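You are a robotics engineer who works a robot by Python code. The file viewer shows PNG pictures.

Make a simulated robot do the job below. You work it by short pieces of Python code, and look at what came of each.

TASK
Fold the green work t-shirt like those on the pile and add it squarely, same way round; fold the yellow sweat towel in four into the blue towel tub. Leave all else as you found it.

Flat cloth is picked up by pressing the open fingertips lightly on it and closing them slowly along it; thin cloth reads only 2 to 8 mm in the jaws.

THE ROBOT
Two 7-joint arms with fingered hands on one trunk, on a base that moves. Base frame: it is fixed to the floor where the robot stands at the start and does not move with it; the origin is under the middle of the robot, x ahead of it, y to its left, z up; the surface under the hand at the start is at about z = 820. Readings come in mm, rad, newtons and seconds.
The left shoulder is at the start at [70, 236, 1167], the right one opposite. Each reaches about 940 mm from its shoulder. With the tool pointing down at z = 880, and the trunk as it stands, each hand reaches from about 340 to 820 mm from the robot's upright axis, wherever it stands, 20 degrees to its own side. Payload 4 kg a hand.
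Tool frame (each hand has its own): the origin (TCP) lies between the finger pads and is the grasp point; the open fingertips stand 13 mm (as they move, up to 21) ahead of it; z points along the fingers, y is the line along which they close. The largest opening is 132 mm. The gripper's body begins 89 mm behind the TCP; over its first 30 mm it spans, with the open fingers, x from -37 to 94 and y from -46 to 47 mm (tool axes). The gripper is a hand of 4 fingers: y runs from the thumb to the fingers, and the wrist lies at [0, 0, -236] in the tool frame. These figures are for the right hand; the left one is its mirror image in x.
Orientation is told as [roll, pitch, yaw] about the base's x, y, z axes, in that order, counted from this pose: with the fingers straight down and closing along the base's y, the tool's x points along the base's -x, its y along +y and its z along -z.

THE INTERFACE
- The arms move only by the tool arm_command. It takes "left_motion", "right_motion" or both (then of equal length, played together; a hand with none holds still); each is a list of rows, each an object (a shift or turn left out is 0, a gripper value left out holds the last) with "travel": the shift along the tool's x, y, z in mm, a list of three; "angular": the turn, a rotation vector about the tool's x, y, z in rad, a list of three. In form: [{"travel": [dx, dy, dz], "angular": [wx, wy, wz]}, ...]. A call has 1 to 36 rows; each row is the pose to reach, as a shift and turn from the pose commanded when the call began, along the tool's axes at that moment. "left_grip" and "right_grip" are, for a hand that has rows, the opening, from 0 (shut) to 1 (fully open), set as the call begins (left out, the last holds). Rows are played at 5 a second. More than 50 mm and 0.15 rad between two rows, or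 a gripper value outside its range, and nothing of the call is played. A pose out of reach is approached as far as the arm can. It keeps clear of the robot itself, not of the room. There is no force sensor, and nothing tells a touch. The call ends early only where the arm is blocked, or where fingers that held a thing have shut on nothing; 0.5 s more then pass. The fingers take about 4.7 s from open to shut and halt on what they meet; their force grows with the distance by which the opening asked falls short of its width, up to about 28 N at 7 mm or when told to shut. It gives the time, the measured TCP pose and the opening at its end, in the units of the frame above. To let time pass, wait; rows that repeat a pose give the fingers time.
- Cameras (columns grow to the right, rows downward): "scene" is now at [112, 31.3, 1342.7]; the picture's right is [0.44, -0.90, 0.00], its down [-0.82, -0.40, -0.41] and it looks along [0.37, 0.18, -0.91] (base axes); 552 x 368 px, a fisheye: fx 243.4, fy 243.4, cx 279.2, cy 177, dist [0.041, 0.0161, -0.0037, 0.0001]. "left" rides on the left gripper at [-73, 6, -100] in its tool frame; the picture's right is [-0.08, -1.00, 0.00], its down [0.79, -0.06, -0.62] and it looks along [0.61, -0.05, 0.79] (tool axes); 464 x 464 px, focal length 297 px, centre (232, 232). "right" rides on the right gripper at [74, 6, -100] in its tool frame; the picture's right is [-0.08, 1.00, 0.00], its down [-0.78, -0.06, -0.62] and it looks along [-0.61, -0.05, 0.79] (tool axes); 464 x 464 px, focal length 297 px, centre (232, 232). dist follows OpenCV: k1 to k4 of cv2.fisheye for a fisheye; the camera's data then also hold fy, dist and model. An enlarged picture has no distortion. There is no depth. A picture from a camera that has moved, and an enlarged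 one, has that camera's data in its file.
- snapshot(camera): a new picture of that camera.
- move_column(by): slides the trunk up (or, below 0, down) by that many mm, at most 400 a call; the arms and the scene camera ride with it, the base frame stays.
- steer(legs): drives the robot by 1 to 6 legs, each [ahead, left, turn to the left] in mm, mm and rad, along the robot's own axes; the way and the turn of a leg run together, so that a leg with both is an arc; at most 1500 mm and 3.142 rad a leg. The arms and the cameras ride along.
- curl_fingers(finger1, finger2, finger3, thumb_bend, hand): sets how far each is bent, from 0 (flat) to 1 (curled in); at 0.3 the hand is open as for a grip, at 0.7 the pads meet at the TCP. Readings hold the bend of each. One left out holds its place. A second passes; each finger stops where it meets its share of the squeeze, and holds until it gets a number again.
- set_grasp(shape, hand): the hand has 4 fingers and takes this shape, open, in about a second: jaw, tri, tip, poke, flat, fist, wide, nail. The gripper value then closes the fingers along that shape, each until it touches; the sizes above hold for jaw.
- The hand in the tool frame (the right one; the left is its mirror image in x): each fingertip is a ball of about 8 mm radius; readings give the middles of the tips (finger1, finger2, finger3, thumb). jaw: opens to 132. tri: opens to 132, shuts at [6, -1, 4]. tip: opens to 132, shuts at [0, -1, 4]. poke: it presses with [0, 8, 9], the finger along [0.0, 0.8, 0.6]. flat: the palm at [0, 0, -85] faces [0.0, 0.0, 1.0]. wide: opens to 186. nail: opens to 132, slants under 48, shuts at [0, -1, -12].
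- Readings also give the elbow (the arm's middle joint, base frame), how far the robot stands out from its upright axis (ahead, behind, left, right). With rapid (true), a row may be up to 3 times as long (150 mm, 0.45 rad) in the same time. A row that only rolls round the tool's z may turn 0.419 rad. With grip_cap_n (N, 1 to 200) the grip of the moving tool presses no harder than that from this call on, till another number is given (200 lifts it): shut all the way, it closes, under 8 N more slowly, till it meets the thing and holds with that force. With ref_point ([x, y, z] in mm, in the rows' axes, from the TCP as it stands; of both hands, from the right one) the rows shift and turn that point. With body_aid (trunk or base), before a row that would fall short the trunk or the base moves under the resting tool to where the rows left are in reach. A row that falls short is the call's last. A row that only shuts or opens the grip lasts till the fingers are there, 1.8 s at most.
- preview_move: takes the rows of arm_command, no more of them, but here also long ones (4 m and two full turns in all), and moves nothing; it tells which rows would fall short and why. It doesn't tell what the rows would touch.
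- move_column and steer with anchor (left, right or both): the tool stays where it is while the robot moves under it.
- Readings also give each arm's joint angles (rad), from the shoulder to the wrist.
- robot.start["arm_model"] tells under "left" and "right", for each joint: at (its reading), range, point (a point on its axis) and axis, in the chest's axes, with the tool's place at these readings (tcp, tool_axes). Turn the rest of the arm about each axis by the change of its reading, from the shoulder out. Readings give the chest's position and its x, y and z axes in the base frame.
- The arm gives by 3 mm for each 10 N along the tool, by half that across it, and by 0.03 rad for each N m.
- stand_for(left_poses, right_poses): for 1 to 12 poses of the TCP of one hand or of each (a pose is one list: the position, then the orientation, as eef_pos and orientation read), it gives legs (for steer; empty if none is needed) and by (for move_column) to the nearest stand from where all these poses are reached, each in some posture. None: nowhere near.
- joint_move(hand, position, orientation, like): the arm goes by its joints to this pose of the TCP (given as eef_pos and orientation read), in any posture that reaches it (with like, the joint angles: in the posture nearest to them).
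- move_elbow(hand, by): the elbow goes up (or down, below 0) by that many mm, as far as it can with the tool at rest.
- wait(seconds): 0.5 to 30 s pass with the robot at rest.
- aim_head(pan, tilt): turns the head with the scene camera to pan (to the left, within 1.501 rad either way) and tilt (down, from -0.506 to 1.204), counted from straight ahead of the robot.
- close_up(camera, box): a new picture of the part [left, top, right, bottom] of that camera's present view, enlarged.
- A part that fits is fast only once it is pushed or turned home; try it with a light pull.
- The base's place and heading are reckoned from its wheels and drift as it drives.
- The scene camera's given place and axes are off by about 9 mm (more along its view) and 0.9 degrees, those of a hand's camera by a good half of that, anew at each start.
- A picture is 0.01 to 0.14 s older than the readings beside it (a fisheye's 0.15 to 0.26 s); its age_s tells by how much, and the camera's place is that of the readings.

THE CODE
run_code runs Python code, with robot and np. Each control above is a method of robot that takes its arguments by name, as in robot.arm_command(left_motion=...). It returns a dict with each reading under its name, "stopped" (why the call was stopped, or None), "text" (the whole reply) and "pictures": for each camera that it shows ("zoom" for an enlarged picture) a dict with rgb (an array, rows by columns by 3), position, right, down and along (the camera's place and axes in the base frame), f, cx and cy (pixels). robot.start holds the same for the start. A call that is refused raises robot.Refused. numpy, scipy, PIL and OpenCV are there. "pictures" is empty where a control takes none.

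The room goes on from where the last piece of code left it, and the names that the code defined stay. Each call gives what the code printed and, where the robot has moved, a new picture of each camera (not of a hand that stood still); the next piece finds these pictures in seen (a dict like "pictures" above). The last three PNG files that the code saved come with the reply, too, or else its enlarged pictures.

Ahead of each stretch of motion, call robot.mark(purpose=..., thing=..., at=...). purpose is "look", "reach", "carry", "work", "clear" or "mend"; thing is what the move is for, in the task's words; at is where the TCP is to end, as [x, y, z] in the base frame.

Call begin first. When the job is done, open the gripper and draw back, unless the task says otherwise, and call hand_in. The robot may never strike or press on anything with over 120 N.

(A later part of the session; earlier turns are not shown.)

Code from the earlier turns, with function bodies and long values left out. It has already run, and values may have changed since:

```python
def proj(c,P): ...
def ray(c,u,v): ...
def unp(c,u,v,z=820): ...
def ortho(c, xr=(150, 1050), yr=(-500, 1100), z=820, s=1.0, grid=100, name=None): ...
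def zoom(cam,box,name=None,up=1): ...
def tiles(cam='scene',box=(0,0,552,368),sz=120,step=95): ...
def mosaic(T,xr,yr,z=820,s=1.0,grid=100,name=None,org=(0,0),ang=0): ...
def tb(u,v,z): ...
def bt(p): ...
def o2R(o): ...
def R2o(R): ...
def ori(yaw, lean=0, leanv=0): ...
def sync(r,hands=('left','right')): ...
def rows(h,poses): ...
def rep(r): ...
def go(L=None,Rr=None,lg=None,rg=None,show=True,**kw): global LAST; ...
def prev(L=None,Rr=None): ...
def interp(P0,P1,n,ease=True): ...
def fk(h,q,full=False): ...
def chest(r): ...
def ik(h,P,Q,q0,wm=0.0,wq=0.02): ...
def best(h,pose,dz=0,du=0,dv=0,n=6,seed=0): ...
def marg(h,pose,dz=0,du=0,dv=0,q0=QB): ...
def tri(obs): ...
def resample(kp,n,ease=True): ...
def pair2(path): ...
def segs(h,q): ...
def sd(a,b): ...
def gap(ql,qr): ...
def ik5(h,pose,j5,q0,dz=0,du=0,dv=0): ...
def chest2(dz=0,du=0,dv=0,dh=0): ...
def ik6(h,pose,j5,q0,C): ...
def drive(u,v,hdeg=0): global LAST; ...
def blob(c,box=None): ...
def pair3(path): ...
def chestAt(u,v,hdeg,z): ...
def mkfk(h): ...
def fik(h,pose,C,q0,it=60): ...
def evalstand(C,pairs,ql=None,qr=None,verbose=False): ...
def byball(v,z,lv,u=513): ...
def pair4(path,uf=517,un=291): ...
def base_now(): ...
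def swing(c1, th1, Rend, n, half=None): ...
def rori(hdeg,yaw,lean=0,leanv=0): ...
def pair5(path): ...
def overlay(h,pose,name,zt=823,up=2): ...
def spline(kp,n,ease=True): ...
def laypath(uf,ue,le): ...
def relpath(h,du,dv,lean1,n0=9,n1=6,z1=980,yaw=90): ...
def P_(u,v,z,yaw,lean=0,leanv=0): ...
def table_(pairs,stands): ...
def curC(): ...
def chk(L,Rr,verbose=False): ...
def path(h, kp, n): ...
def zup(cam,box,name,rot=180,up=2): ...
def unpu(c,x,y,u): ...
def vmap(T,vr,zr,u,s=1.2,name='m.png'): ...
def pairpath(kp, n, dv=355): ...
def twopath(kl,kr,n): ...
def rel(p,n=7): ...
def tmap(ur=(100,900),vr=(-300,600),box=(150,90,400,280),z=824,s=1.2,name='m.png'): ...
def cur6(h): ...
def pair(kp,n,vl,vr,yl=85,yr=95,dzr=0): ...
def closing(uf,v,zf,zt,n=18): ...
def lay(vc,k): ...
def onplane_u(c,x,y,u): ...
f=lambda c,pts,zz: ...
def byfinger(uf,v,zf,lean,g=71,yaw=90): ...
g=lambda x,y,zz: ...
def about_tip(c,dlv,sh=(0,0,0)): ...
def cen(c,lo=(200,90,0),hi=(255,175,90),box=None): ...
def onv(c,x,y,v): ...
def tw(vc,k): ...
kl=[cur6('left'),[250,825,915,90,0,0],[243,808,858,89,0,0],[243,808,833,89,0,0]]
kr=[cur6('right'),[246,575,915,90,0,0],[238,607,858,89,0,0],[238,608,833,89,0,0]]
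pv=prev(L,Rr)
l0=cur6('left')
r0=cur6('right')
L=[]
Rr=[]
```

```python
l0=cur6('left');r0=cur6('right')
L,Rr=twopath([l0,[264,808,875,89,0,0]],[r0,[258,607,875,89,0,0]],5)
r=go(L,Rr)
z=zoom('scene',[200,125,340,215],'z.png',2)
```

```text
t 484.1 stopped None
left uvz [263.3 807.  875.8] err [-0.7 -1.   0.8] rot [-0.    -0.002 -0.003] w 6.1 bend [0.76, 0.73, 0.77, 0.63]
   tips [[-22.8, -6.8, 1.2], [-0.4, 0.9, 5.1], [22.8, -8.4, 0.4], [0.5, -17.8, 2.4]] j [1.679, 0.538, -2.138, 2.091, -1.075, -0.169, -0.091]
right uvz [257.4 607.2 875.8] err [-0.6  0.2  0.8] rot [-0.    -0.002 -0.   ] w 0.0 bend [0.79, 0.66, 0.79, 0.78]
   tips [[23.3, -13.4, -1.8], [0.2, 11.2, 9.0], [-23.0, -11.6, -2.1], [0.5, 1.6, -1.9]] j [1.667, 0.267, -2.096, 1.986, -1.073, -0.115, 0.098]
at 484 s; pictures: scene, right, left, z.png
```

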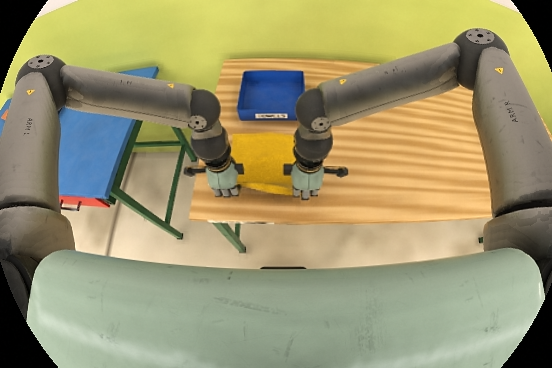

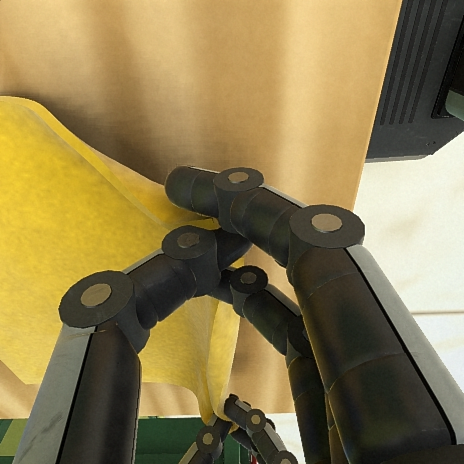

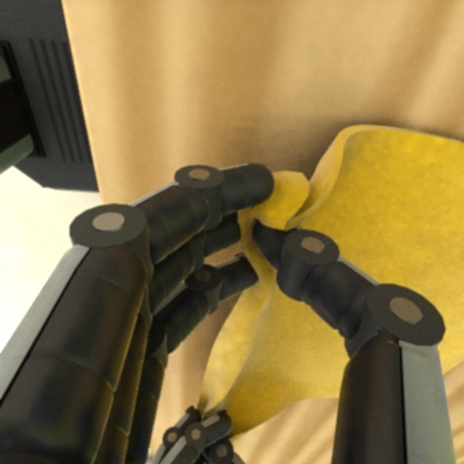

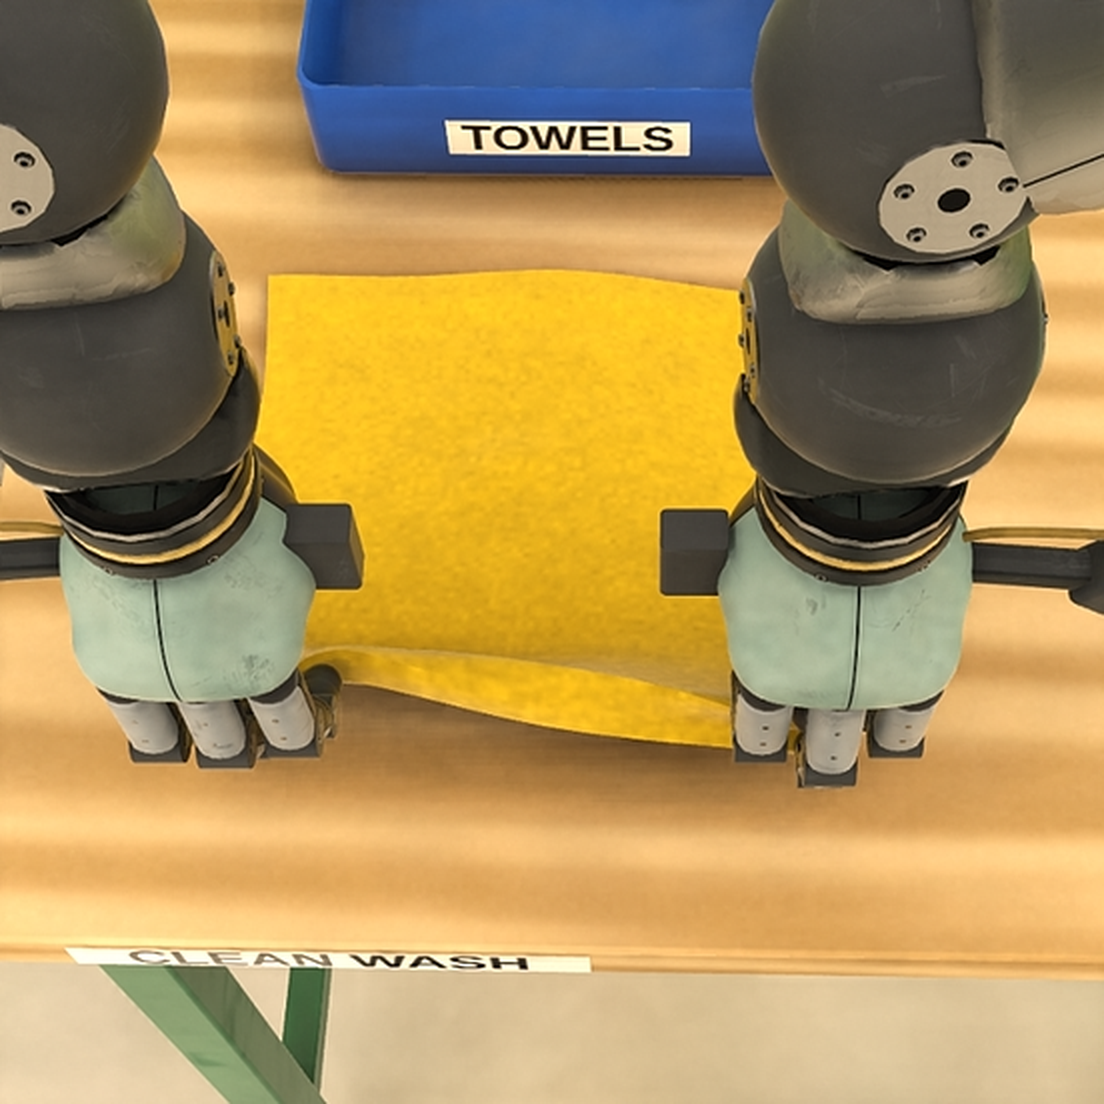

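```python
print([bt(unp(z,x/2,y/2,823)).round(0)[:2].tolist() for x,y in[(268,276),(540,270),(738,291)]])
kl=[cur6('left'),[295,807,915,89,0,0],[350,804,930,89,0,0],[400,801,905,88,0,0],[420,799,878,88,0,0]]
kr=[cur6('right'),[288,606,915,89,0,0],[341,603,930,89,0,0],[390,600,905,88,0,0],[409,598,878,88,0,0]]
L,Rr=twopath(kl,kr,12)
print(chk(L,Rr));pv=prev(L,Rr)
if 'every row' in pv['text']: r=go(L,Rr)
z=zoom('scene',[200,100,340,215],'z.png',2)
```

```text
[[487.0, 819.0], [488.0, 698.0], [475.0, 610.0]]
(np.float64(5.454887525790904e-13), np.float64(0.40224952472516184), 193)
every row is in reach
left fingertips at the last pose, as now bent (base frame): [[329.0, 865.0, 877.0], [323.0, 841.0, 873.0], [334.0, 819.0, 877.0], [342.0, 843.0, 876.0]]
right fingertips at the last pose, as now bent (base frame): [[351.0, 619.0, 880.0], [324.0, 640.0, 869.0], [346.0, 665.0, 880.0], [335.0, 641.0, 880.0]]
t 487.0 stopped None
left uvz [420.2 797.  878.1] err [ 0.2 -2.   0.1] rot [0.001 0.003 0.   ] w 6.1 bend [0.76, 0.73, 0.77, 0.63]
   tips [[-22.8, -6.8, 1.2], [-0.4, 0.9, 5.1], [22.8, -8.4, 0.4], [0.5, -17.8, 2.4]] j [1.679, 0.365, -2.14, 1.511, -1.047, 0.127, -0.436]
right uvz [409.7 598.  878.6] err [ 0.7 -0.   0.6] rot [ 0.004 -0.     0.   ] w 0.0 bend [0.79, 0.64, 0.79, 0.86]
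   tips [[22.7, -13.8, -2.2], [-0.3, 14.7, 9.5], [-22.7, -13.5, -1.7], [0.1, 2.4, -0.1]] j [1.669, 0.192, -2.126, 1.454, -1.044, 0.152, -0.276]
at 487 s; pictures: scene, right, left, z.png
```

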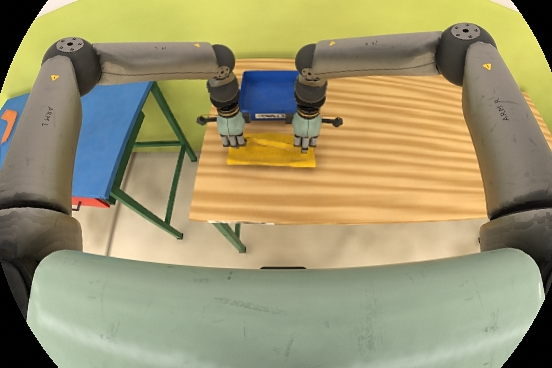

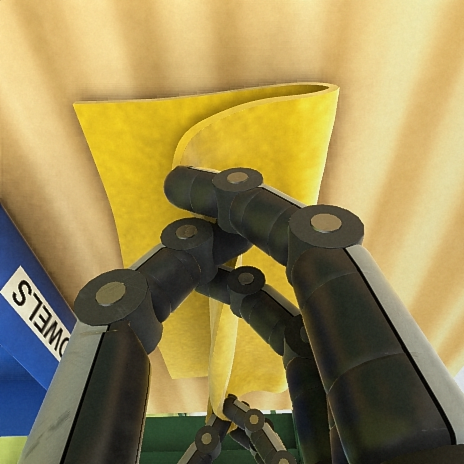

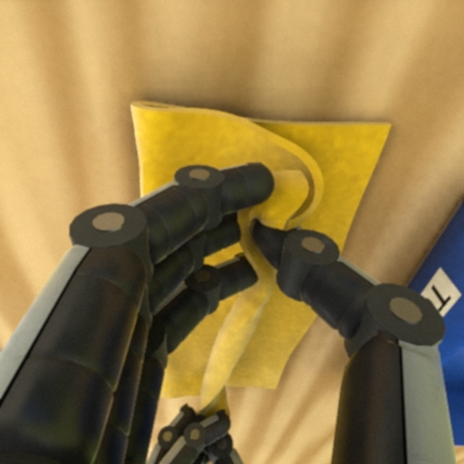

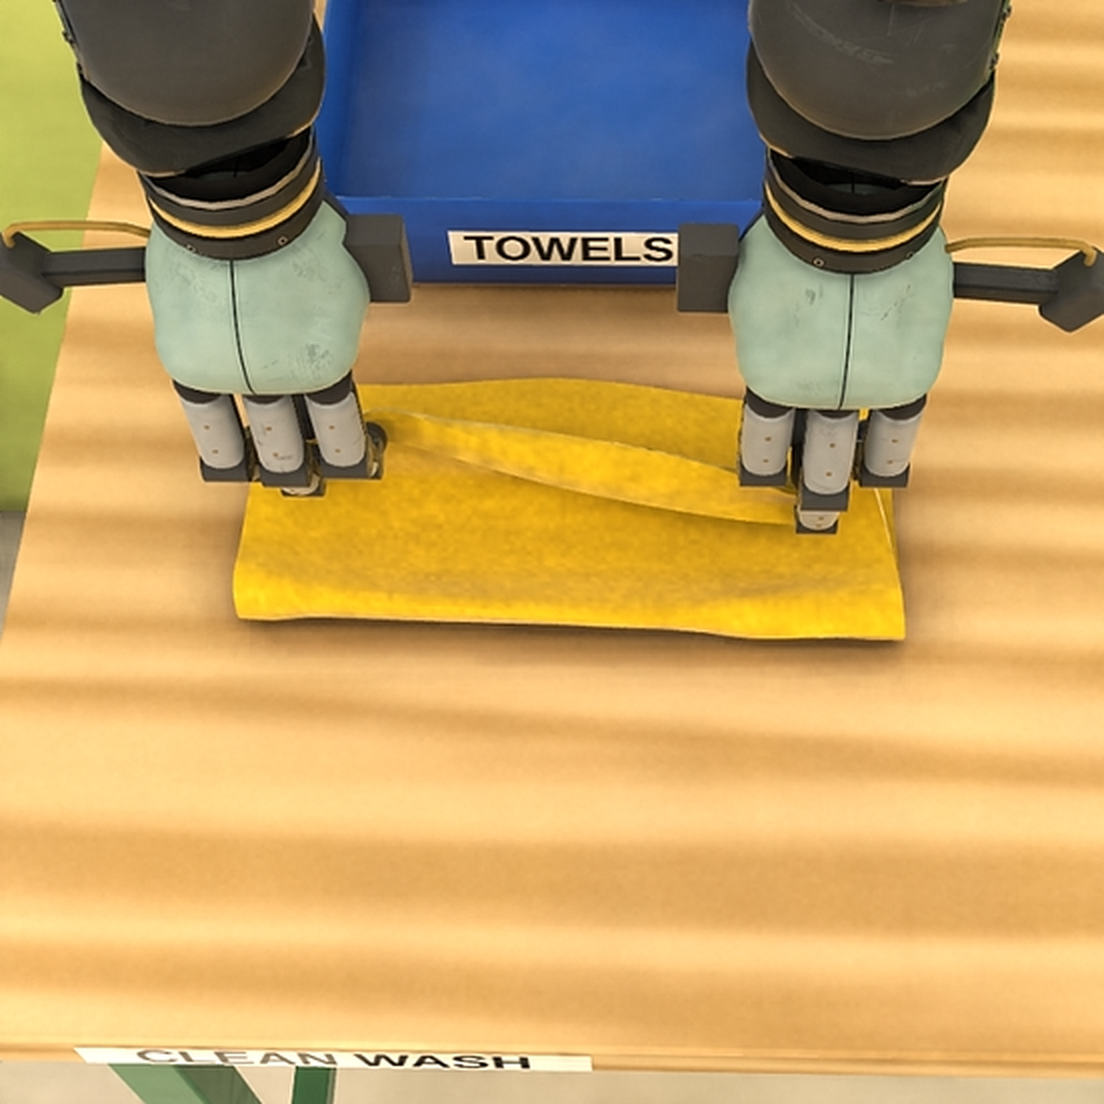

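```python
cl=seen['left'];cr=seen['right']
print('L far corner',bt(unp(cl,391,124,824)).round(0),'fold',bt(unp(cl,131,104,832)).round(0), 'R far via L',bt(unp(cl,277,388,824)).round(0))
print('R far corner',bt(unp(cr,73,102,824)).round(0),'fold',bt(unp(cr,339,87,832)).round(0),'L far via R',bt(unp(cr,170,378,824)).round(0))
print('scene fold',[bt(unp(z,x/2,y/2,830)).round(0)[:2].tolist() for x,y in[(237,615),(560,627),(904,637)]],'far',[bt(unp(z,x/2,y/2,824)).round(0)[:2].tolist() for x,y in[(370,385),(560,378),(738,398)]])
zr=zoom('right',[140,60,360,280],'zr.png',2);zl=zoom('left',[120,70,340,290],'zl.png',2)
```

```text
L far corner [500. 823. 824.] fold [372. 830. 832.] R far via L [481. 533. 824.]
R far corner [484. 555. 824.] fold [357. 561. 832.] L far via R [504. 838. 824.]
scene fold [[363.0, 824.0], [355.0, 689.0], [348.0, 546.0]] far [[485.0, 776.0], [488.0, 690.0], [475.0, 609.0]]
at 487 s; pictures: zr.png, zl.png
```

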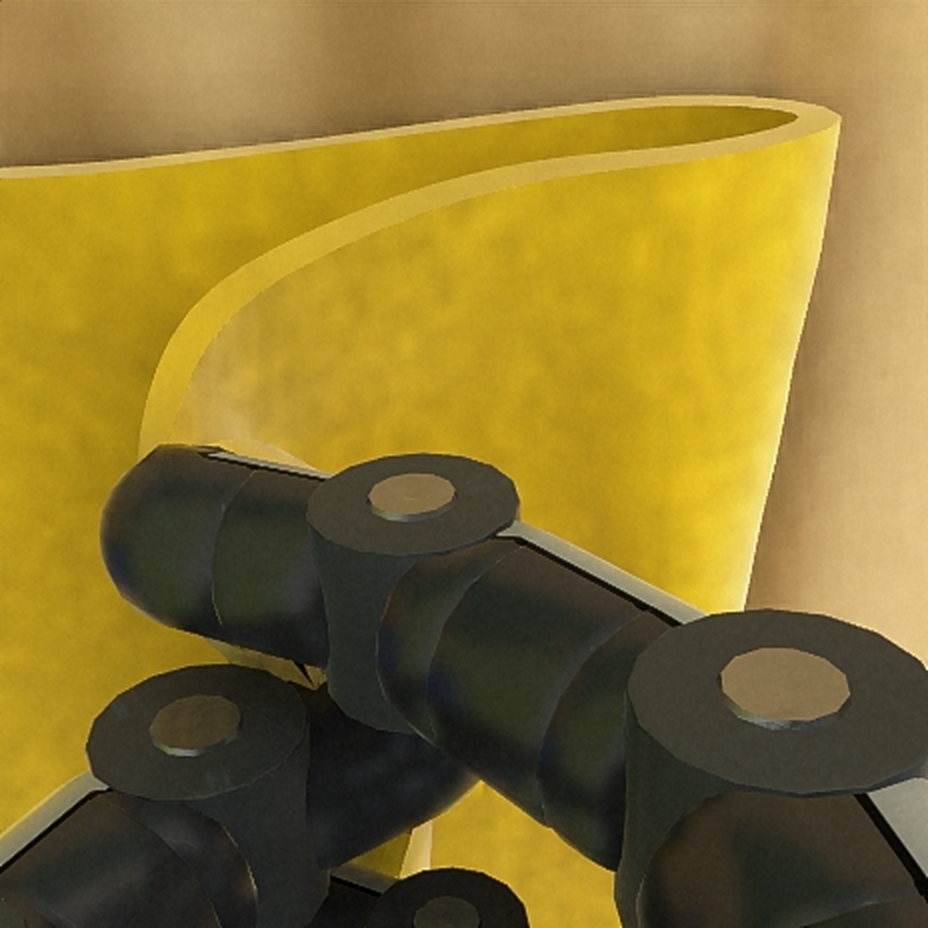

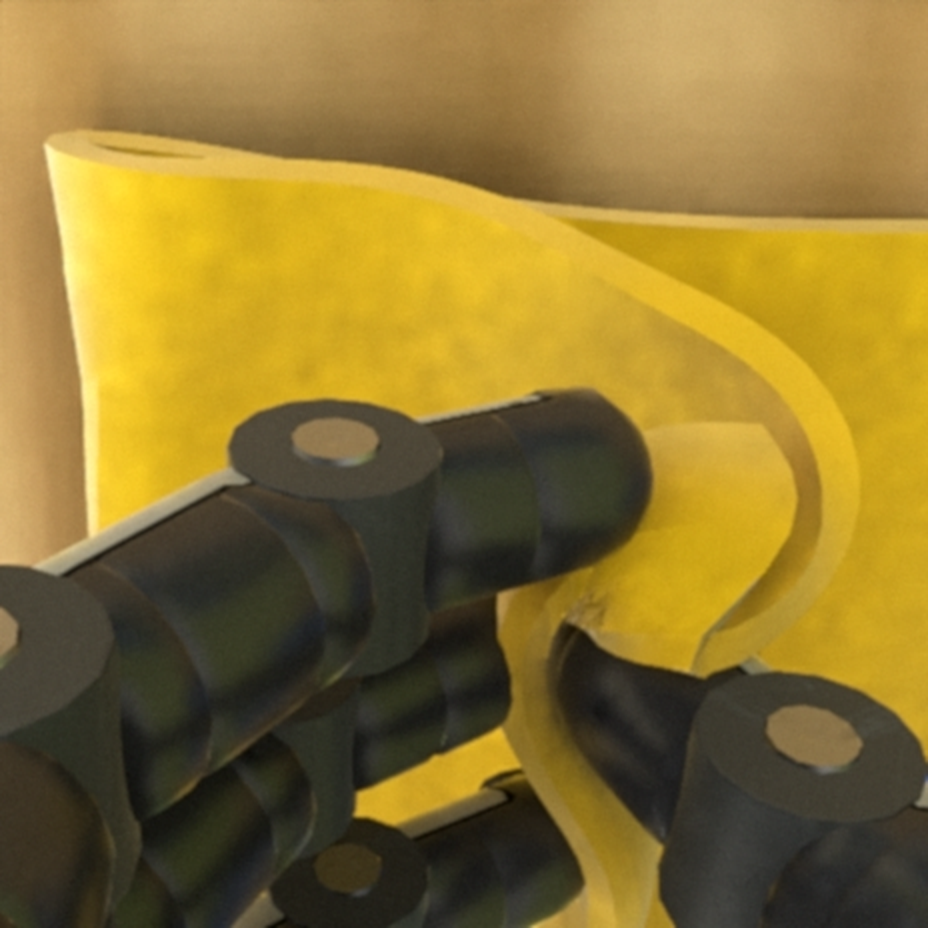

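```python
kl=[cur6('left'),[424,792,852,87,0,0]];kr=[cur6('right'),[412,591,852,87,0,0]]
L,Rr=twopath(kl,kr,4);r=go(L,Rr,show=False)
l0=cur6('left');r0=cur6('right');L=[];Rr=[]
for i in range(1,11):
    du=min(28,max(0,(i-1)*3.2));dz=0
    L.append(P_(l0[0]+du,l0[1],852+dz,87));Rr.append(P_(r0[0]+du,r0[1],852+dz,87))
r=go(L,Rr,lg=0.42,rg=0.42)
z=zoom('scene',[200,100,340,215],'z.png',2)
```

```text
t 491.9 stopped None
left uvz [452.2 791.4 852.2] err [ 0.2 -0.6  0.2] rot [0.    0.    0.006] w 55.8 bend [0.53, 0.53, 0.53, 0.53]
   tips [[-22.2, 35.8, 5.1], [-0.1, 35.7, 4.4], [22.8, 36.0, 5.2], [0.4, -36.9, 2.6]] j [1.613, 0.283, -2.162, 1.312, -1.014, 0.176, -0.532]
right uvz [439.7 590.6 851.4] err [-0.3 -0.4 -0.6] rot [ 0.004  0.002 -0.   ] w 54.7 bend [0.54, 0.53, 0.54, 0.53]
   tips [[22.7, 35.0, 5.1], [0.2, 35.6, 4.5], [-22.5, 35.2, 5.8], [0.5, -38.4, 3.9]] j [1.606, 0.145, -2.159, 1.272, -1.012, 0.195, -0.361]
at 492 s; pictures: scene, right, left, z.png
```

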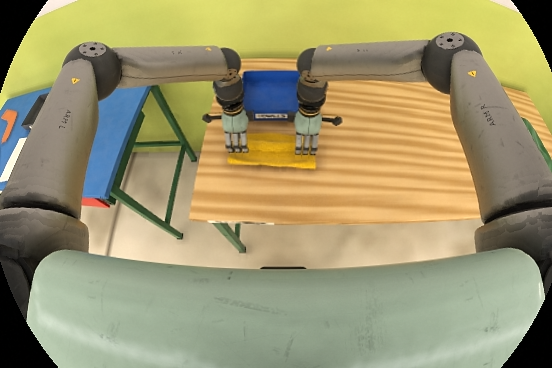

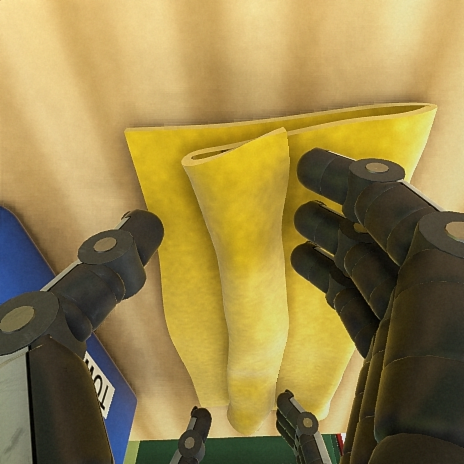

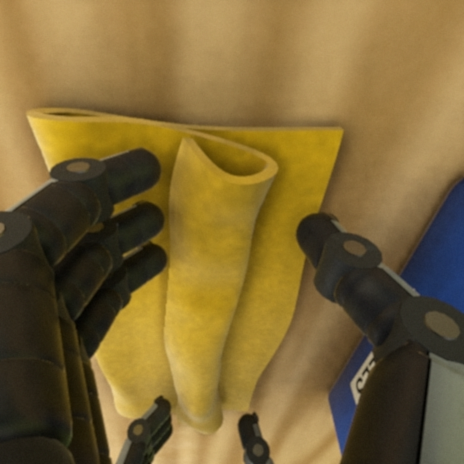

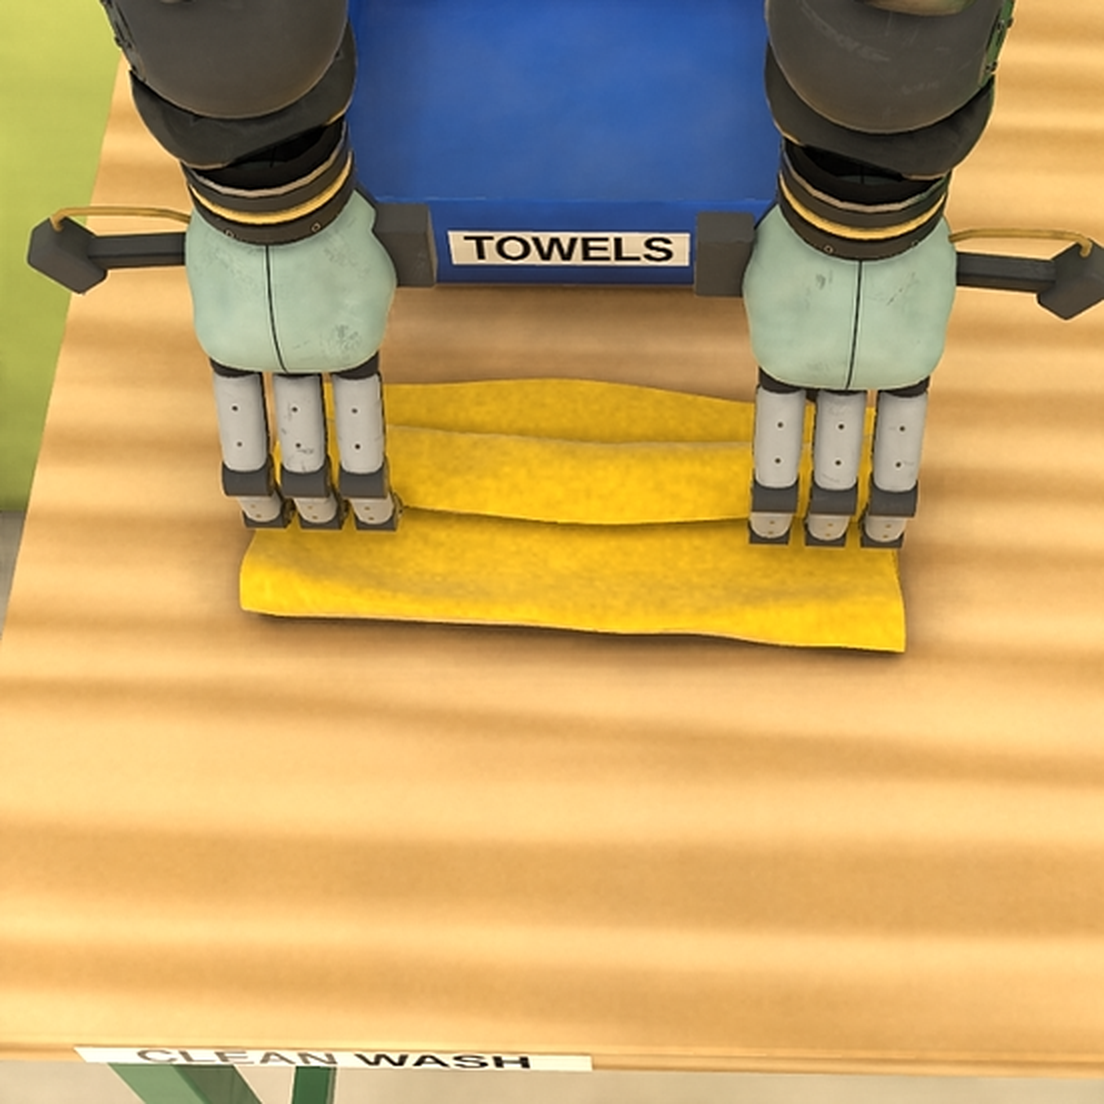

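```python
cl=seen['left'];cr=seen['right']
f=lambda c,pts,zz:[bt(unp(c,x,y,zz)).round(0)[:2].tolist() for x,y in pts]
print('L flap end',f(cl,[(186,137),(170,200),(168,300)],834),'loop',f(cl,[(277,168),(245,280)],836),'far',f(cl,[(343,128)],824),'fold',f(cl,[(27,113)],832),'tub base',f(cl,[(329,395),(400,280),(455,187)],820))
print('R flap end',f(cr,[(287,128),(284,220),(288,300)],834),'loop',f(cr,[(182,160),(218,270)],836),'far',f(cr,[(125,128)],824),'fold',f(cr,[(438,106)],832),'tub base',f(cr,[(137,400),(50,280),(5,208)],820))
```

```text
L flap end [[433.0, 820.0], [424.0, 790.0], [415.0, 718.0]] loop [[471.0, 808.0], [461.0, 739.0]] far [[499.0, 822.0]] fold [[372.0, 827.0]] tub base [[555.0, 560.0], [563.0, 725.0], [565.0, 793.0]]
R flap end [[414.0, 560.0], [416.0, 605.0], [415.0, 667.0]] loop [[457.0, 567.0], [453.0, 633.0]] far [[481.0, 555.0]] fold [[355.0, 560.0]] tub base [[567.0, 823.0], [565.0, 644.0], [560.0, 588.0]]
at 492 s; pictures: none, as the robot has not moved
```

```python
robot.mark(purpose='mend',thing='curled edge of the yellow sweat towel',at=tb(497,690,856).tolist())
kl=[cur6('left')];kr=[cur6('right')]
for du,zf,le in[(0,838,-10),(15,836.5,-17),(38,836.5,-23),(60,837,-26)]:
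    kl.append([*byfinger(414+du,789,zf,le,36,87),87,le,0]);kr.append([*byfinger(401+du,592,zf-0.5,le,36,87),87,le,0])
print(np.round(kl,1))
L,Rr=twopath(kl,kr,12)
print(chk(L,Rr));pv=prev(L,Rr)
if 'every row' in pv['text']: r=go(L,Rr)
z=zoom('scene',[200,100,340,215],'z.png',2)
```

```text
[[452.  792.  852.   87.    0.   -0. ]
 [448.5 787.1 849.2  87.  -10.    0. ]
 [461.9 787.1 851.8  87.  -17.    0. ]
 [483.1 787.1 855.1  87.  -23.    0. ]
 [504.1 787.1 857.3  87.  -26.    0. ]]
(np.float64(1.0254122419254361e-12), np.float64(0.43692190254781926), 193)
every row is in reach
left fingertips at the last pose, as now bent (base frame): [[377.0, 861.0, 838.0], [379.0, 838.0, 837.0], [380.0, 815.0, 837.0], [443.0, 841.0, 871.0]]
right fingertips at the last pose, as now bent (base frame): [[391.0, 618.0, 836.0], [389.0, 641.0, 837.0], [388.0, 664.0, 837.0], [454.0, 645.0, 870.0]]
t 494.8 stopped None
left uvz [503.9 786.6 857.5] err [-0.2 -0.5  0.2] rot [0.    0.004 0.   ] w 55.8 bend [0.53, 0.53, 0.53, 0.53]
   tips [[-22.2, 35.8, 5.1], [-0.1, 35.7, 4.4], [22.8, 36.0, 5.2], [0.4, -36.9, 2.6]] j [1.604, 0.375, -2.169, 1.543, -0.806, -0.374, -0.464]
right uvz [491.1 589.4 856.9] err [ 0.  -0.7  0.1] rot [ 0.001  0.001 -0.001] w 54.9 bend [0.53, 0.53, 0.54, 0.53]
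   tips [[22.7, 35.0, 5.1], [0.2, 35.6, 4.5], [-22.5, 35.2, 5.8], [0.5, -38.4, 3.9]] j [1.599, 0.237, -2.164, 1.51, -0.841, -0.375, -0.276]
at 495 s; pictures: scene, right, left, z.png
```

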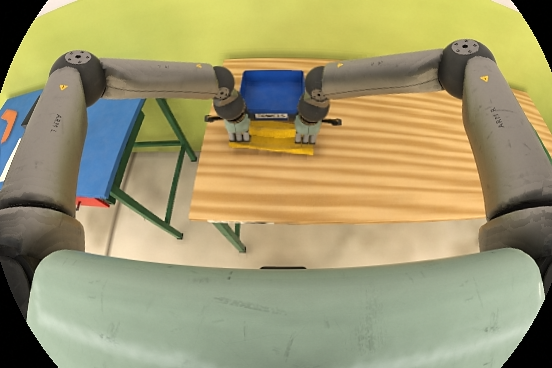

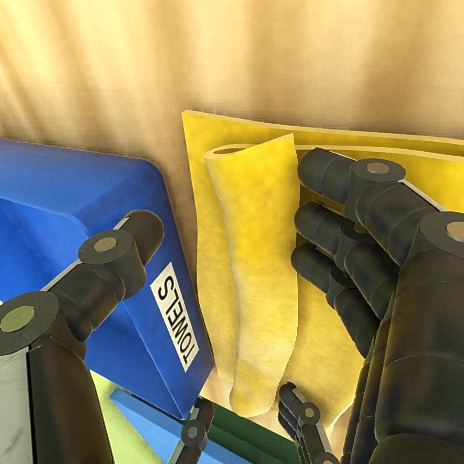

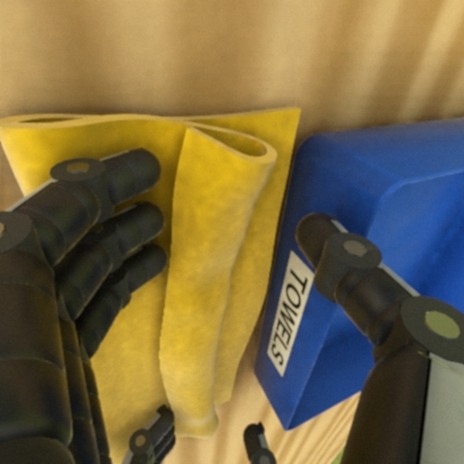

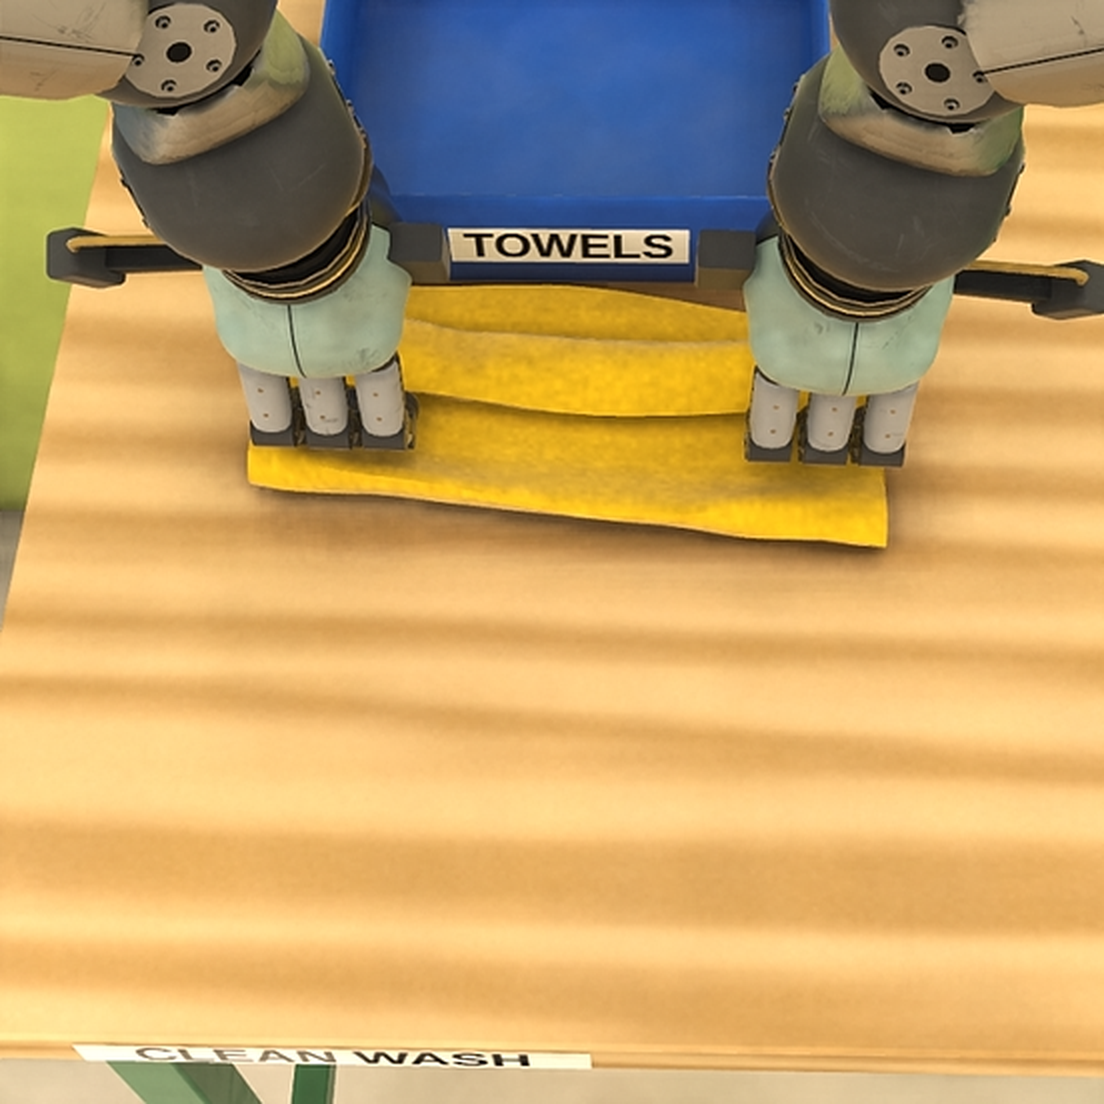

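```python
cl=seen['left'];cr=seen['right']
print('L flap end',f(cl,[(187,126),(175,190),(170,230),(162,330)],832),'loop',f(cl,[(277,155),(240,250)],836),'far',f(cl,[(301,108)],824),'fold',f(cl,[(0,123)],832),'tub base',f(cl,[(255,370),(297,152)],820))
print('R flap end',f(cr,[(293,133),(299,190),(297,230),(297,330)],832),'loop',f(cr,[(205,156),(231,250)],836),'far',f(cr,[(182,111)],824),'tub base',f(cr,[(213,368),(165,175)],820))
print('scene fold',[bt(unp(z,x/2,y/2,830)).round(0)[:2].tolist() for x,y in[(250,485),(560,512),(886,546)]])
zr=zoom('right',[170,90,370,290],'zr.png',2);zl=zoom('left',[110,90,310,290],'zl.png',2)
```

```text
L flap end [[496.0, 819.0], [488.0, 792.0], [483.0, 771.0], [470.0, 696.0]] loop [[538.0, 802.0], [520.0, 748.0]] far [[557.0, 818.0]] fold [[436.0, 828.0]] tub base [[555.0, 555.0], [562.0, 793.0]]
R flap end [[472.0, 560.0], [470.0, 585.0], [470.0, 608.0], [470.0, 691.0]] loop [[512.0, 571.0], [507.0, 627.0]] far [[528.0, 555.0]] tub base [[568.0, 835.0], [554.0, 594.0]]
scene fold [[427.0, 824.0], [411.0, 689.0], [392.0, 550.0]]
at 495 s; pictures: zr.png, zl.png
```

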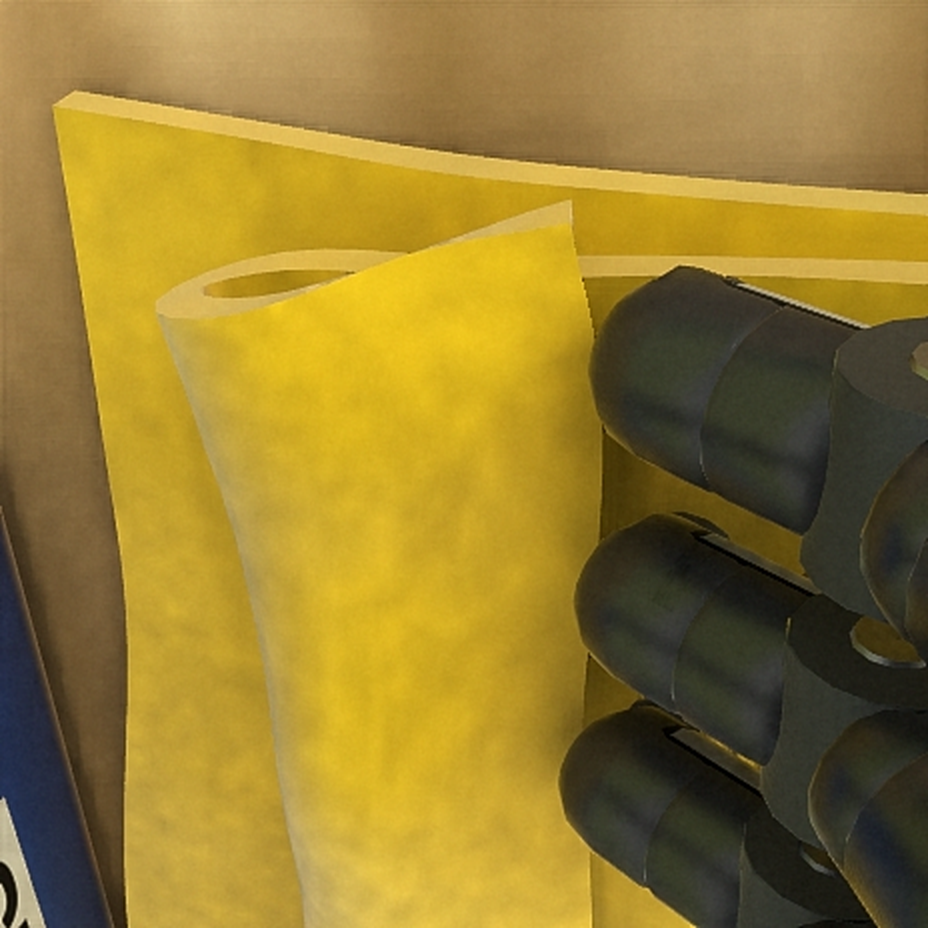

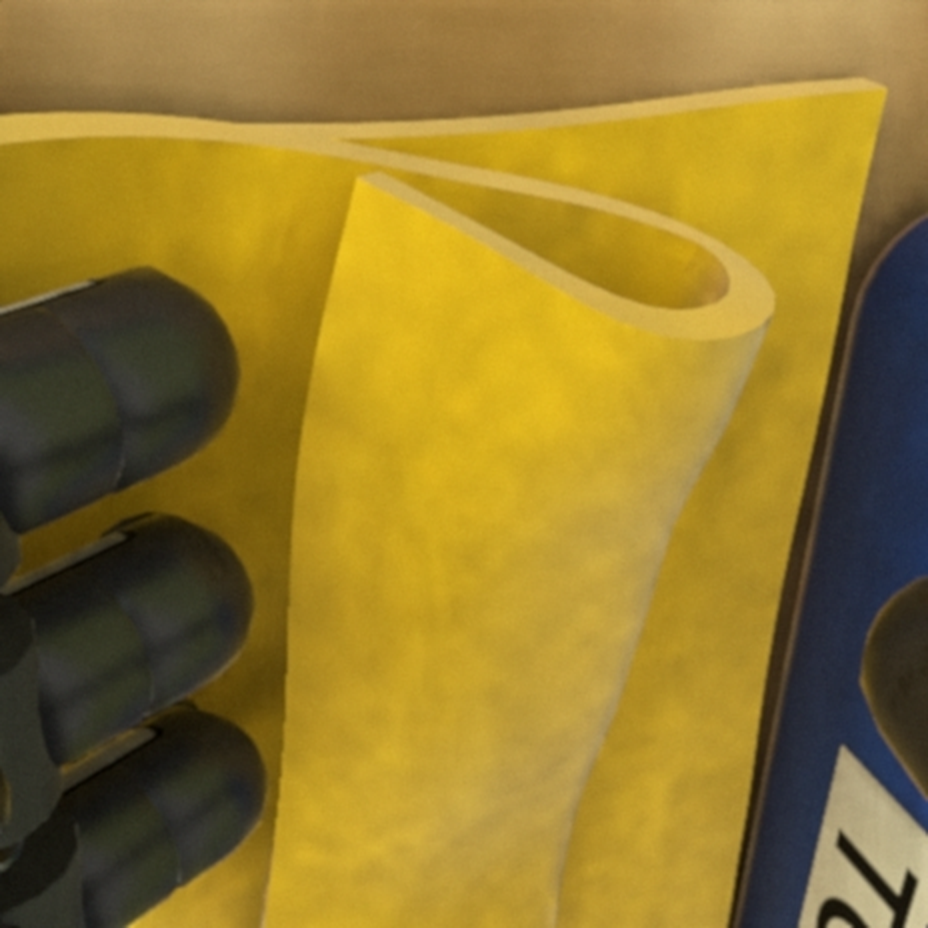

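```python
robot.mark(purpose='mend',thing='curled edge of the yellow sweat towel',at=tb(472,690,841).tolist())
def two(ut,v,zf,g,dz,yaw):
    # thumb ball at ut, finger ball at height zf, half spacing g, thumb higher by dz
    le=-np.degrees(np.arcsin((dz-1.3)/(2*g)));R=ori(yaw,le)
    pf=R@np.array([0,g-1,5.]);pt=R@np.array([0,-g-1,3.7])
    return np.array([ut-bt(pt)[0],v,zf-pf[2],yaw,le,0])
l1=two(494,787,835.5,13,3,84);r1=two(477,594,833,13,3,86)
l0=cur6('left');r0=cur6('right')
kl=[l0,l0+[-8,0,18,0,4,0],l1+[0,0,30,0,-4,0],l1+[0,0,15,0,0,0],l1];kr=[r0,r0+[-8,0,18,0,4,0],r1+[0,0,30,0,-4,0],r1+[0,0,15,0,0,0],r1]
L,Rr=twopath(kl,kr,14)
print(l1.round(1),r1.round(1),chk(L,Rr))
r=go(L,Rr,lg=0.06,rg=0.06)
```

```text
[479.9 787.  841.3  84.   -3.7   0. ] [462.8 594.  838.8  86.   -3.7   0. ] (np.float64(5.396879058422771e-13), np.float64(0.43915092051379334), 184)
t 498.0 stopped None
left uvz [479.7 786.  842.6] err [-0.2 -1.   1.3] rot [-0.002 -0.003 -0.   ] w 7.3 bend [0.68, 0.68, 0.68, 0.68]
   tips [[-22.6, 11.0, 4.8], [-0.3, 11.6, 5.1], [23.1, 12.0, 5.7], [-0.4, -13.5, 3.8]] j [1.571, 0.258, -2.135, 1.227, -0.995, 0.12, -0.634]
right uvz [462.5 593.8 840.3] err [-0.3 -0.2  1.5] rot [0.003 0.001 0.003] w 7.5 bend [0.67, 0.68, 0.68, 0.67]
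   tips [[22.2, 12.2, 6.2], [-0.7, 12.3, 5.0], [-23.6, 11.5, 6.5], [-0.1, -13.4, 3.3]] j [1.55, 0.138, -2.11, 1.197, -1.021, 0.11, -0.403]
at 498 s; pictures: scene, right, left
```

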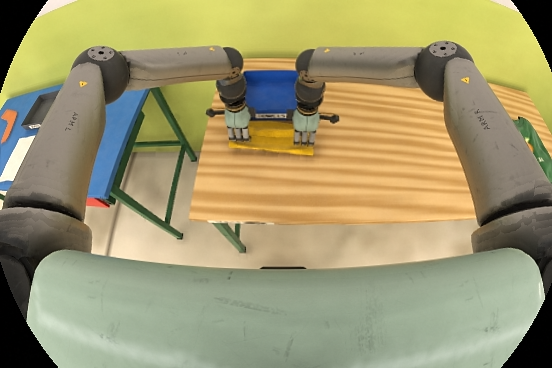

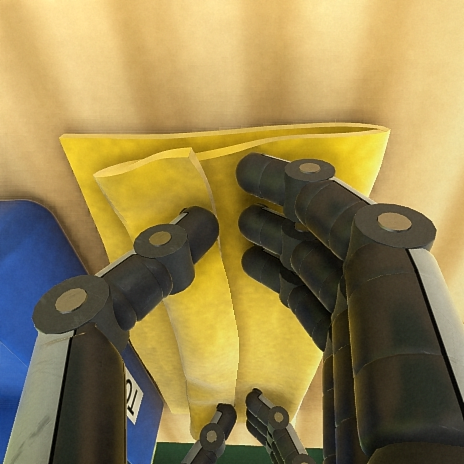

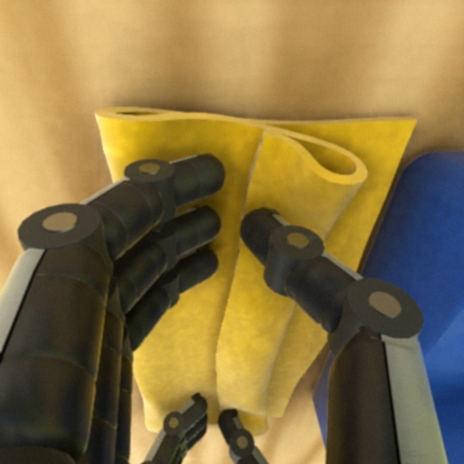

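```python
L=[];Rr=[]
for i in range(1,16):
    g=min(50,13+max(0,(i-0.5)*2.75))
    L.append(P_(*two(494-0.15*(g-13),787+0.1*(g-13),836,g,3.5,84)));Rr.append(P_(*two(477,594+0.1*(g-13),833.5,g,3.5,86)))
r=go(L,Rr,lg=0.62,rg=0.62)
z=zoom('scene',[200,100,340,215],'z.png',2)
```

```text
t 501.4 stopped None
left uvz [437.5 789.6 843.2] err [-0.1 -1.1  1.1] rot [-0.002  0.001 -0.   ] w 33.5 bend [0.58, 0.59, 0.59, 0.61]
   tips [[-23.3, 27.8, 4.6], [0.1, 26.3, 5.6], [23.3, 26.7, 5.5], [0.7, -23.9, 3.9]] j [1.581, 0.325, -2.112, 1.386, -1.028, 0.082, -0.572]
right uvz [425.7 597.  840.4] err [-0.4 -0.7  0.8] rot [0.002 0.003 0.003] w 34.2 bend [0.58, 0.59, 0.6, 0.61]
   tips [[22.6, 27.7, 4.9], [-0.3, 27.3, 5.3], [-23.1, 25.1, 5.3], [0.5, -24.3, 3.3]] j [1.553, 0.176, -2.082, 1.321, -1.054, 0.084, -0.342]
at 501 s; pictures: scene, right, left, z.png
```

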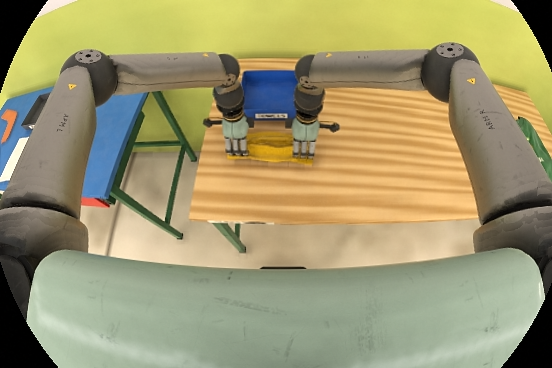

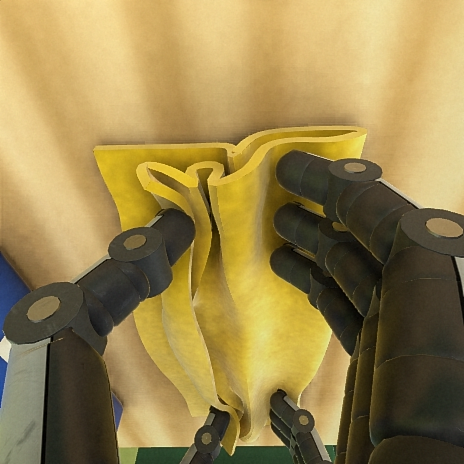

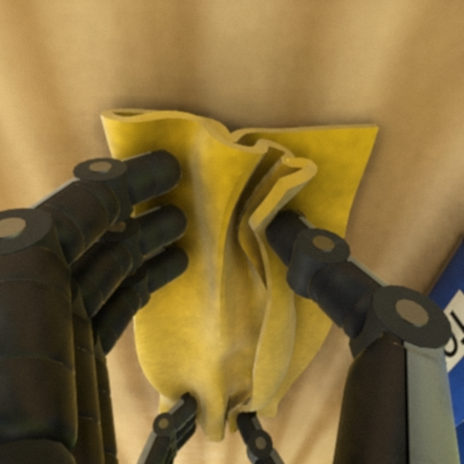

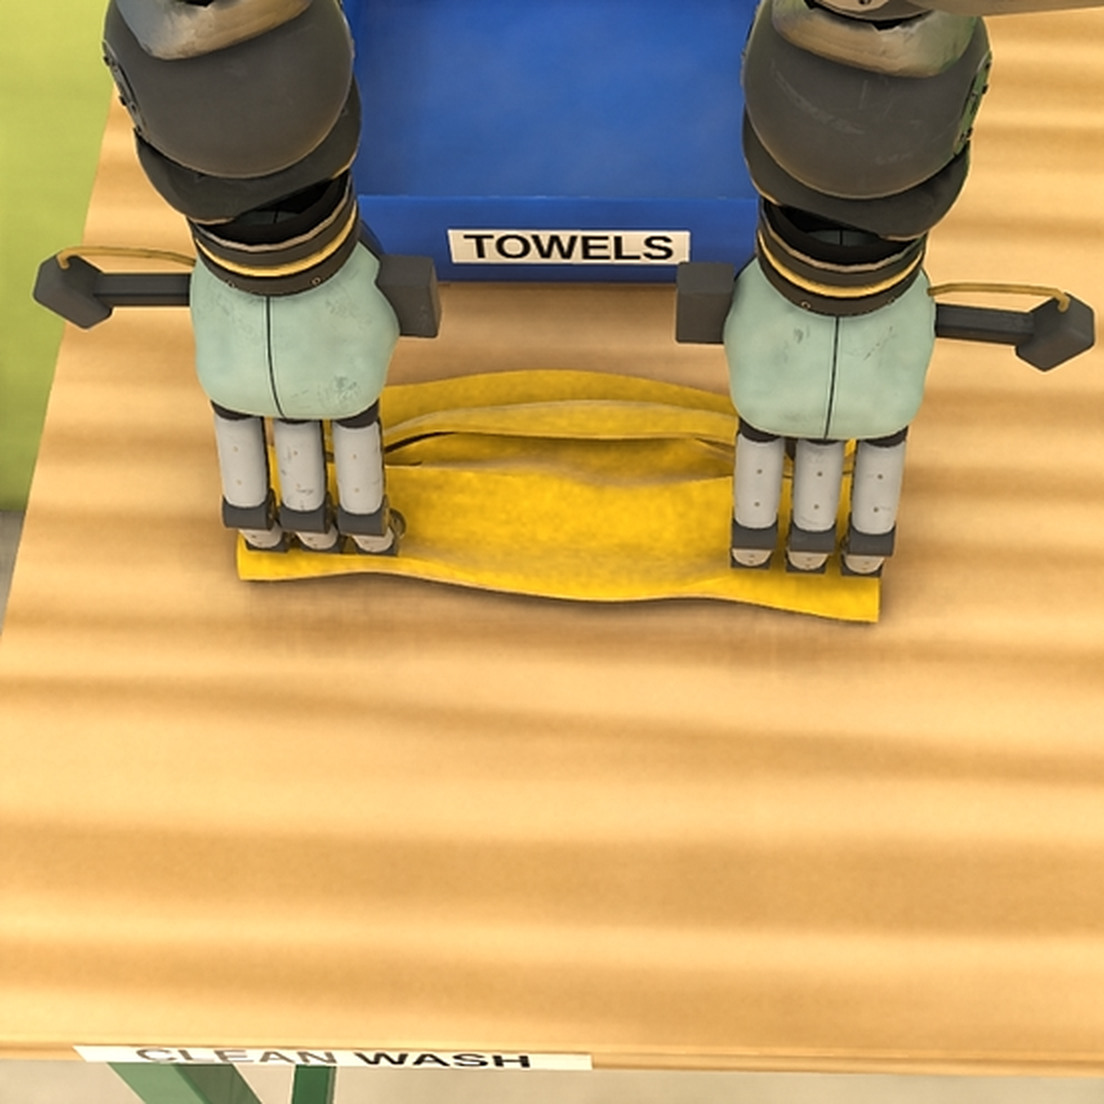

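```python
print(r['text'])
r2=robot.snapshot(camera='left');print(r2['left_width'],r2['right_width'],r2['t'])
zr=zoom('right',[90,100,390,400],'zr.png',2);zl=zoom('left',[90,90,390,390],'zl.png',2)
```

```text
t: 501.4
left_eef_pos: [342.4, 835.3, 843.2]
left_orientation: [-0.021, 0.0, 1.583]
left_width: 33.5
left_shape: jaw
left_bend: [0.58, 0.59, 0.59, 0.61]
left_fingertips: [[-23.3, 27.8, 4.6], [0.1, 26.3, 5.6], [23.3, 26.7, 5.5], [0.7, -23.9, 3.9]]
left_joint angles: [1.581, 0.325, -2.112, 1.386, -1.028, 0.082, -0.572]
left_elbow: [152.9, 1007.0, 1296.8]
right_eef_pos: [353.1, 642.6, 840.4]
right_orientation: [-0.019, -0.003, 1.621]
right_width: 34.2
right_shape: jaw
right_bend: [0.58, 0.59, 0.6, 0.61]
right_fingertips: [[22.6, 27.7, 4.9], [-0.3, 27.3, 5.3], [-23.1, 25.1, 5.3], [0.5, -24.3, 3.3]]
right_joint angles: [1.553, 0.176, -2.082, 1.321, -1.054, 0.084, -0.342]
right_elbow: [220.9, 421.2, 1289.1]
left joints allow a turn about the tool's z of: [2.618, -3.84]
right joints allow a turn about the tool's z of: [3.665, -2.967]
trunk travel left (down, up): [-791.0, 149.0]
robot x, y, heading: [-221.1, 645.5, 0.103]
stands out: [650.0, 290.0, 410.0, 350.0]
chest position: [-214.7, 647.7, 1310.1]
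chest axes: [[0.9949, 0.101, -0.0043], [-0.101, 0.9949, -0.0003], [0.0042, 0.0007, 1.0]]
head pan, tilt: [0.0, 1.1]
Traceback (most recent call last):
  File "code203", line 2, in <module>
    r2=robot.snapshot(camera='left');print(r2['left_width'],r2['right_width'],r2['t'])
                                           ~~^^^^^^^^^^^^^^
KeyError: 'left_width'
at 501 s; pictures: none, as the robot has not moved
```

```python
zr=zoom('right',[40,60,440,460],'zr.png',2);zl=zoom('left',[40,60,440,460],'zl.png',2)
z=zoom('scene',[215,115,330,180],'z.png',2)
```

```text
at 501 s; pictures: zr.png, zl.png, z.png
```

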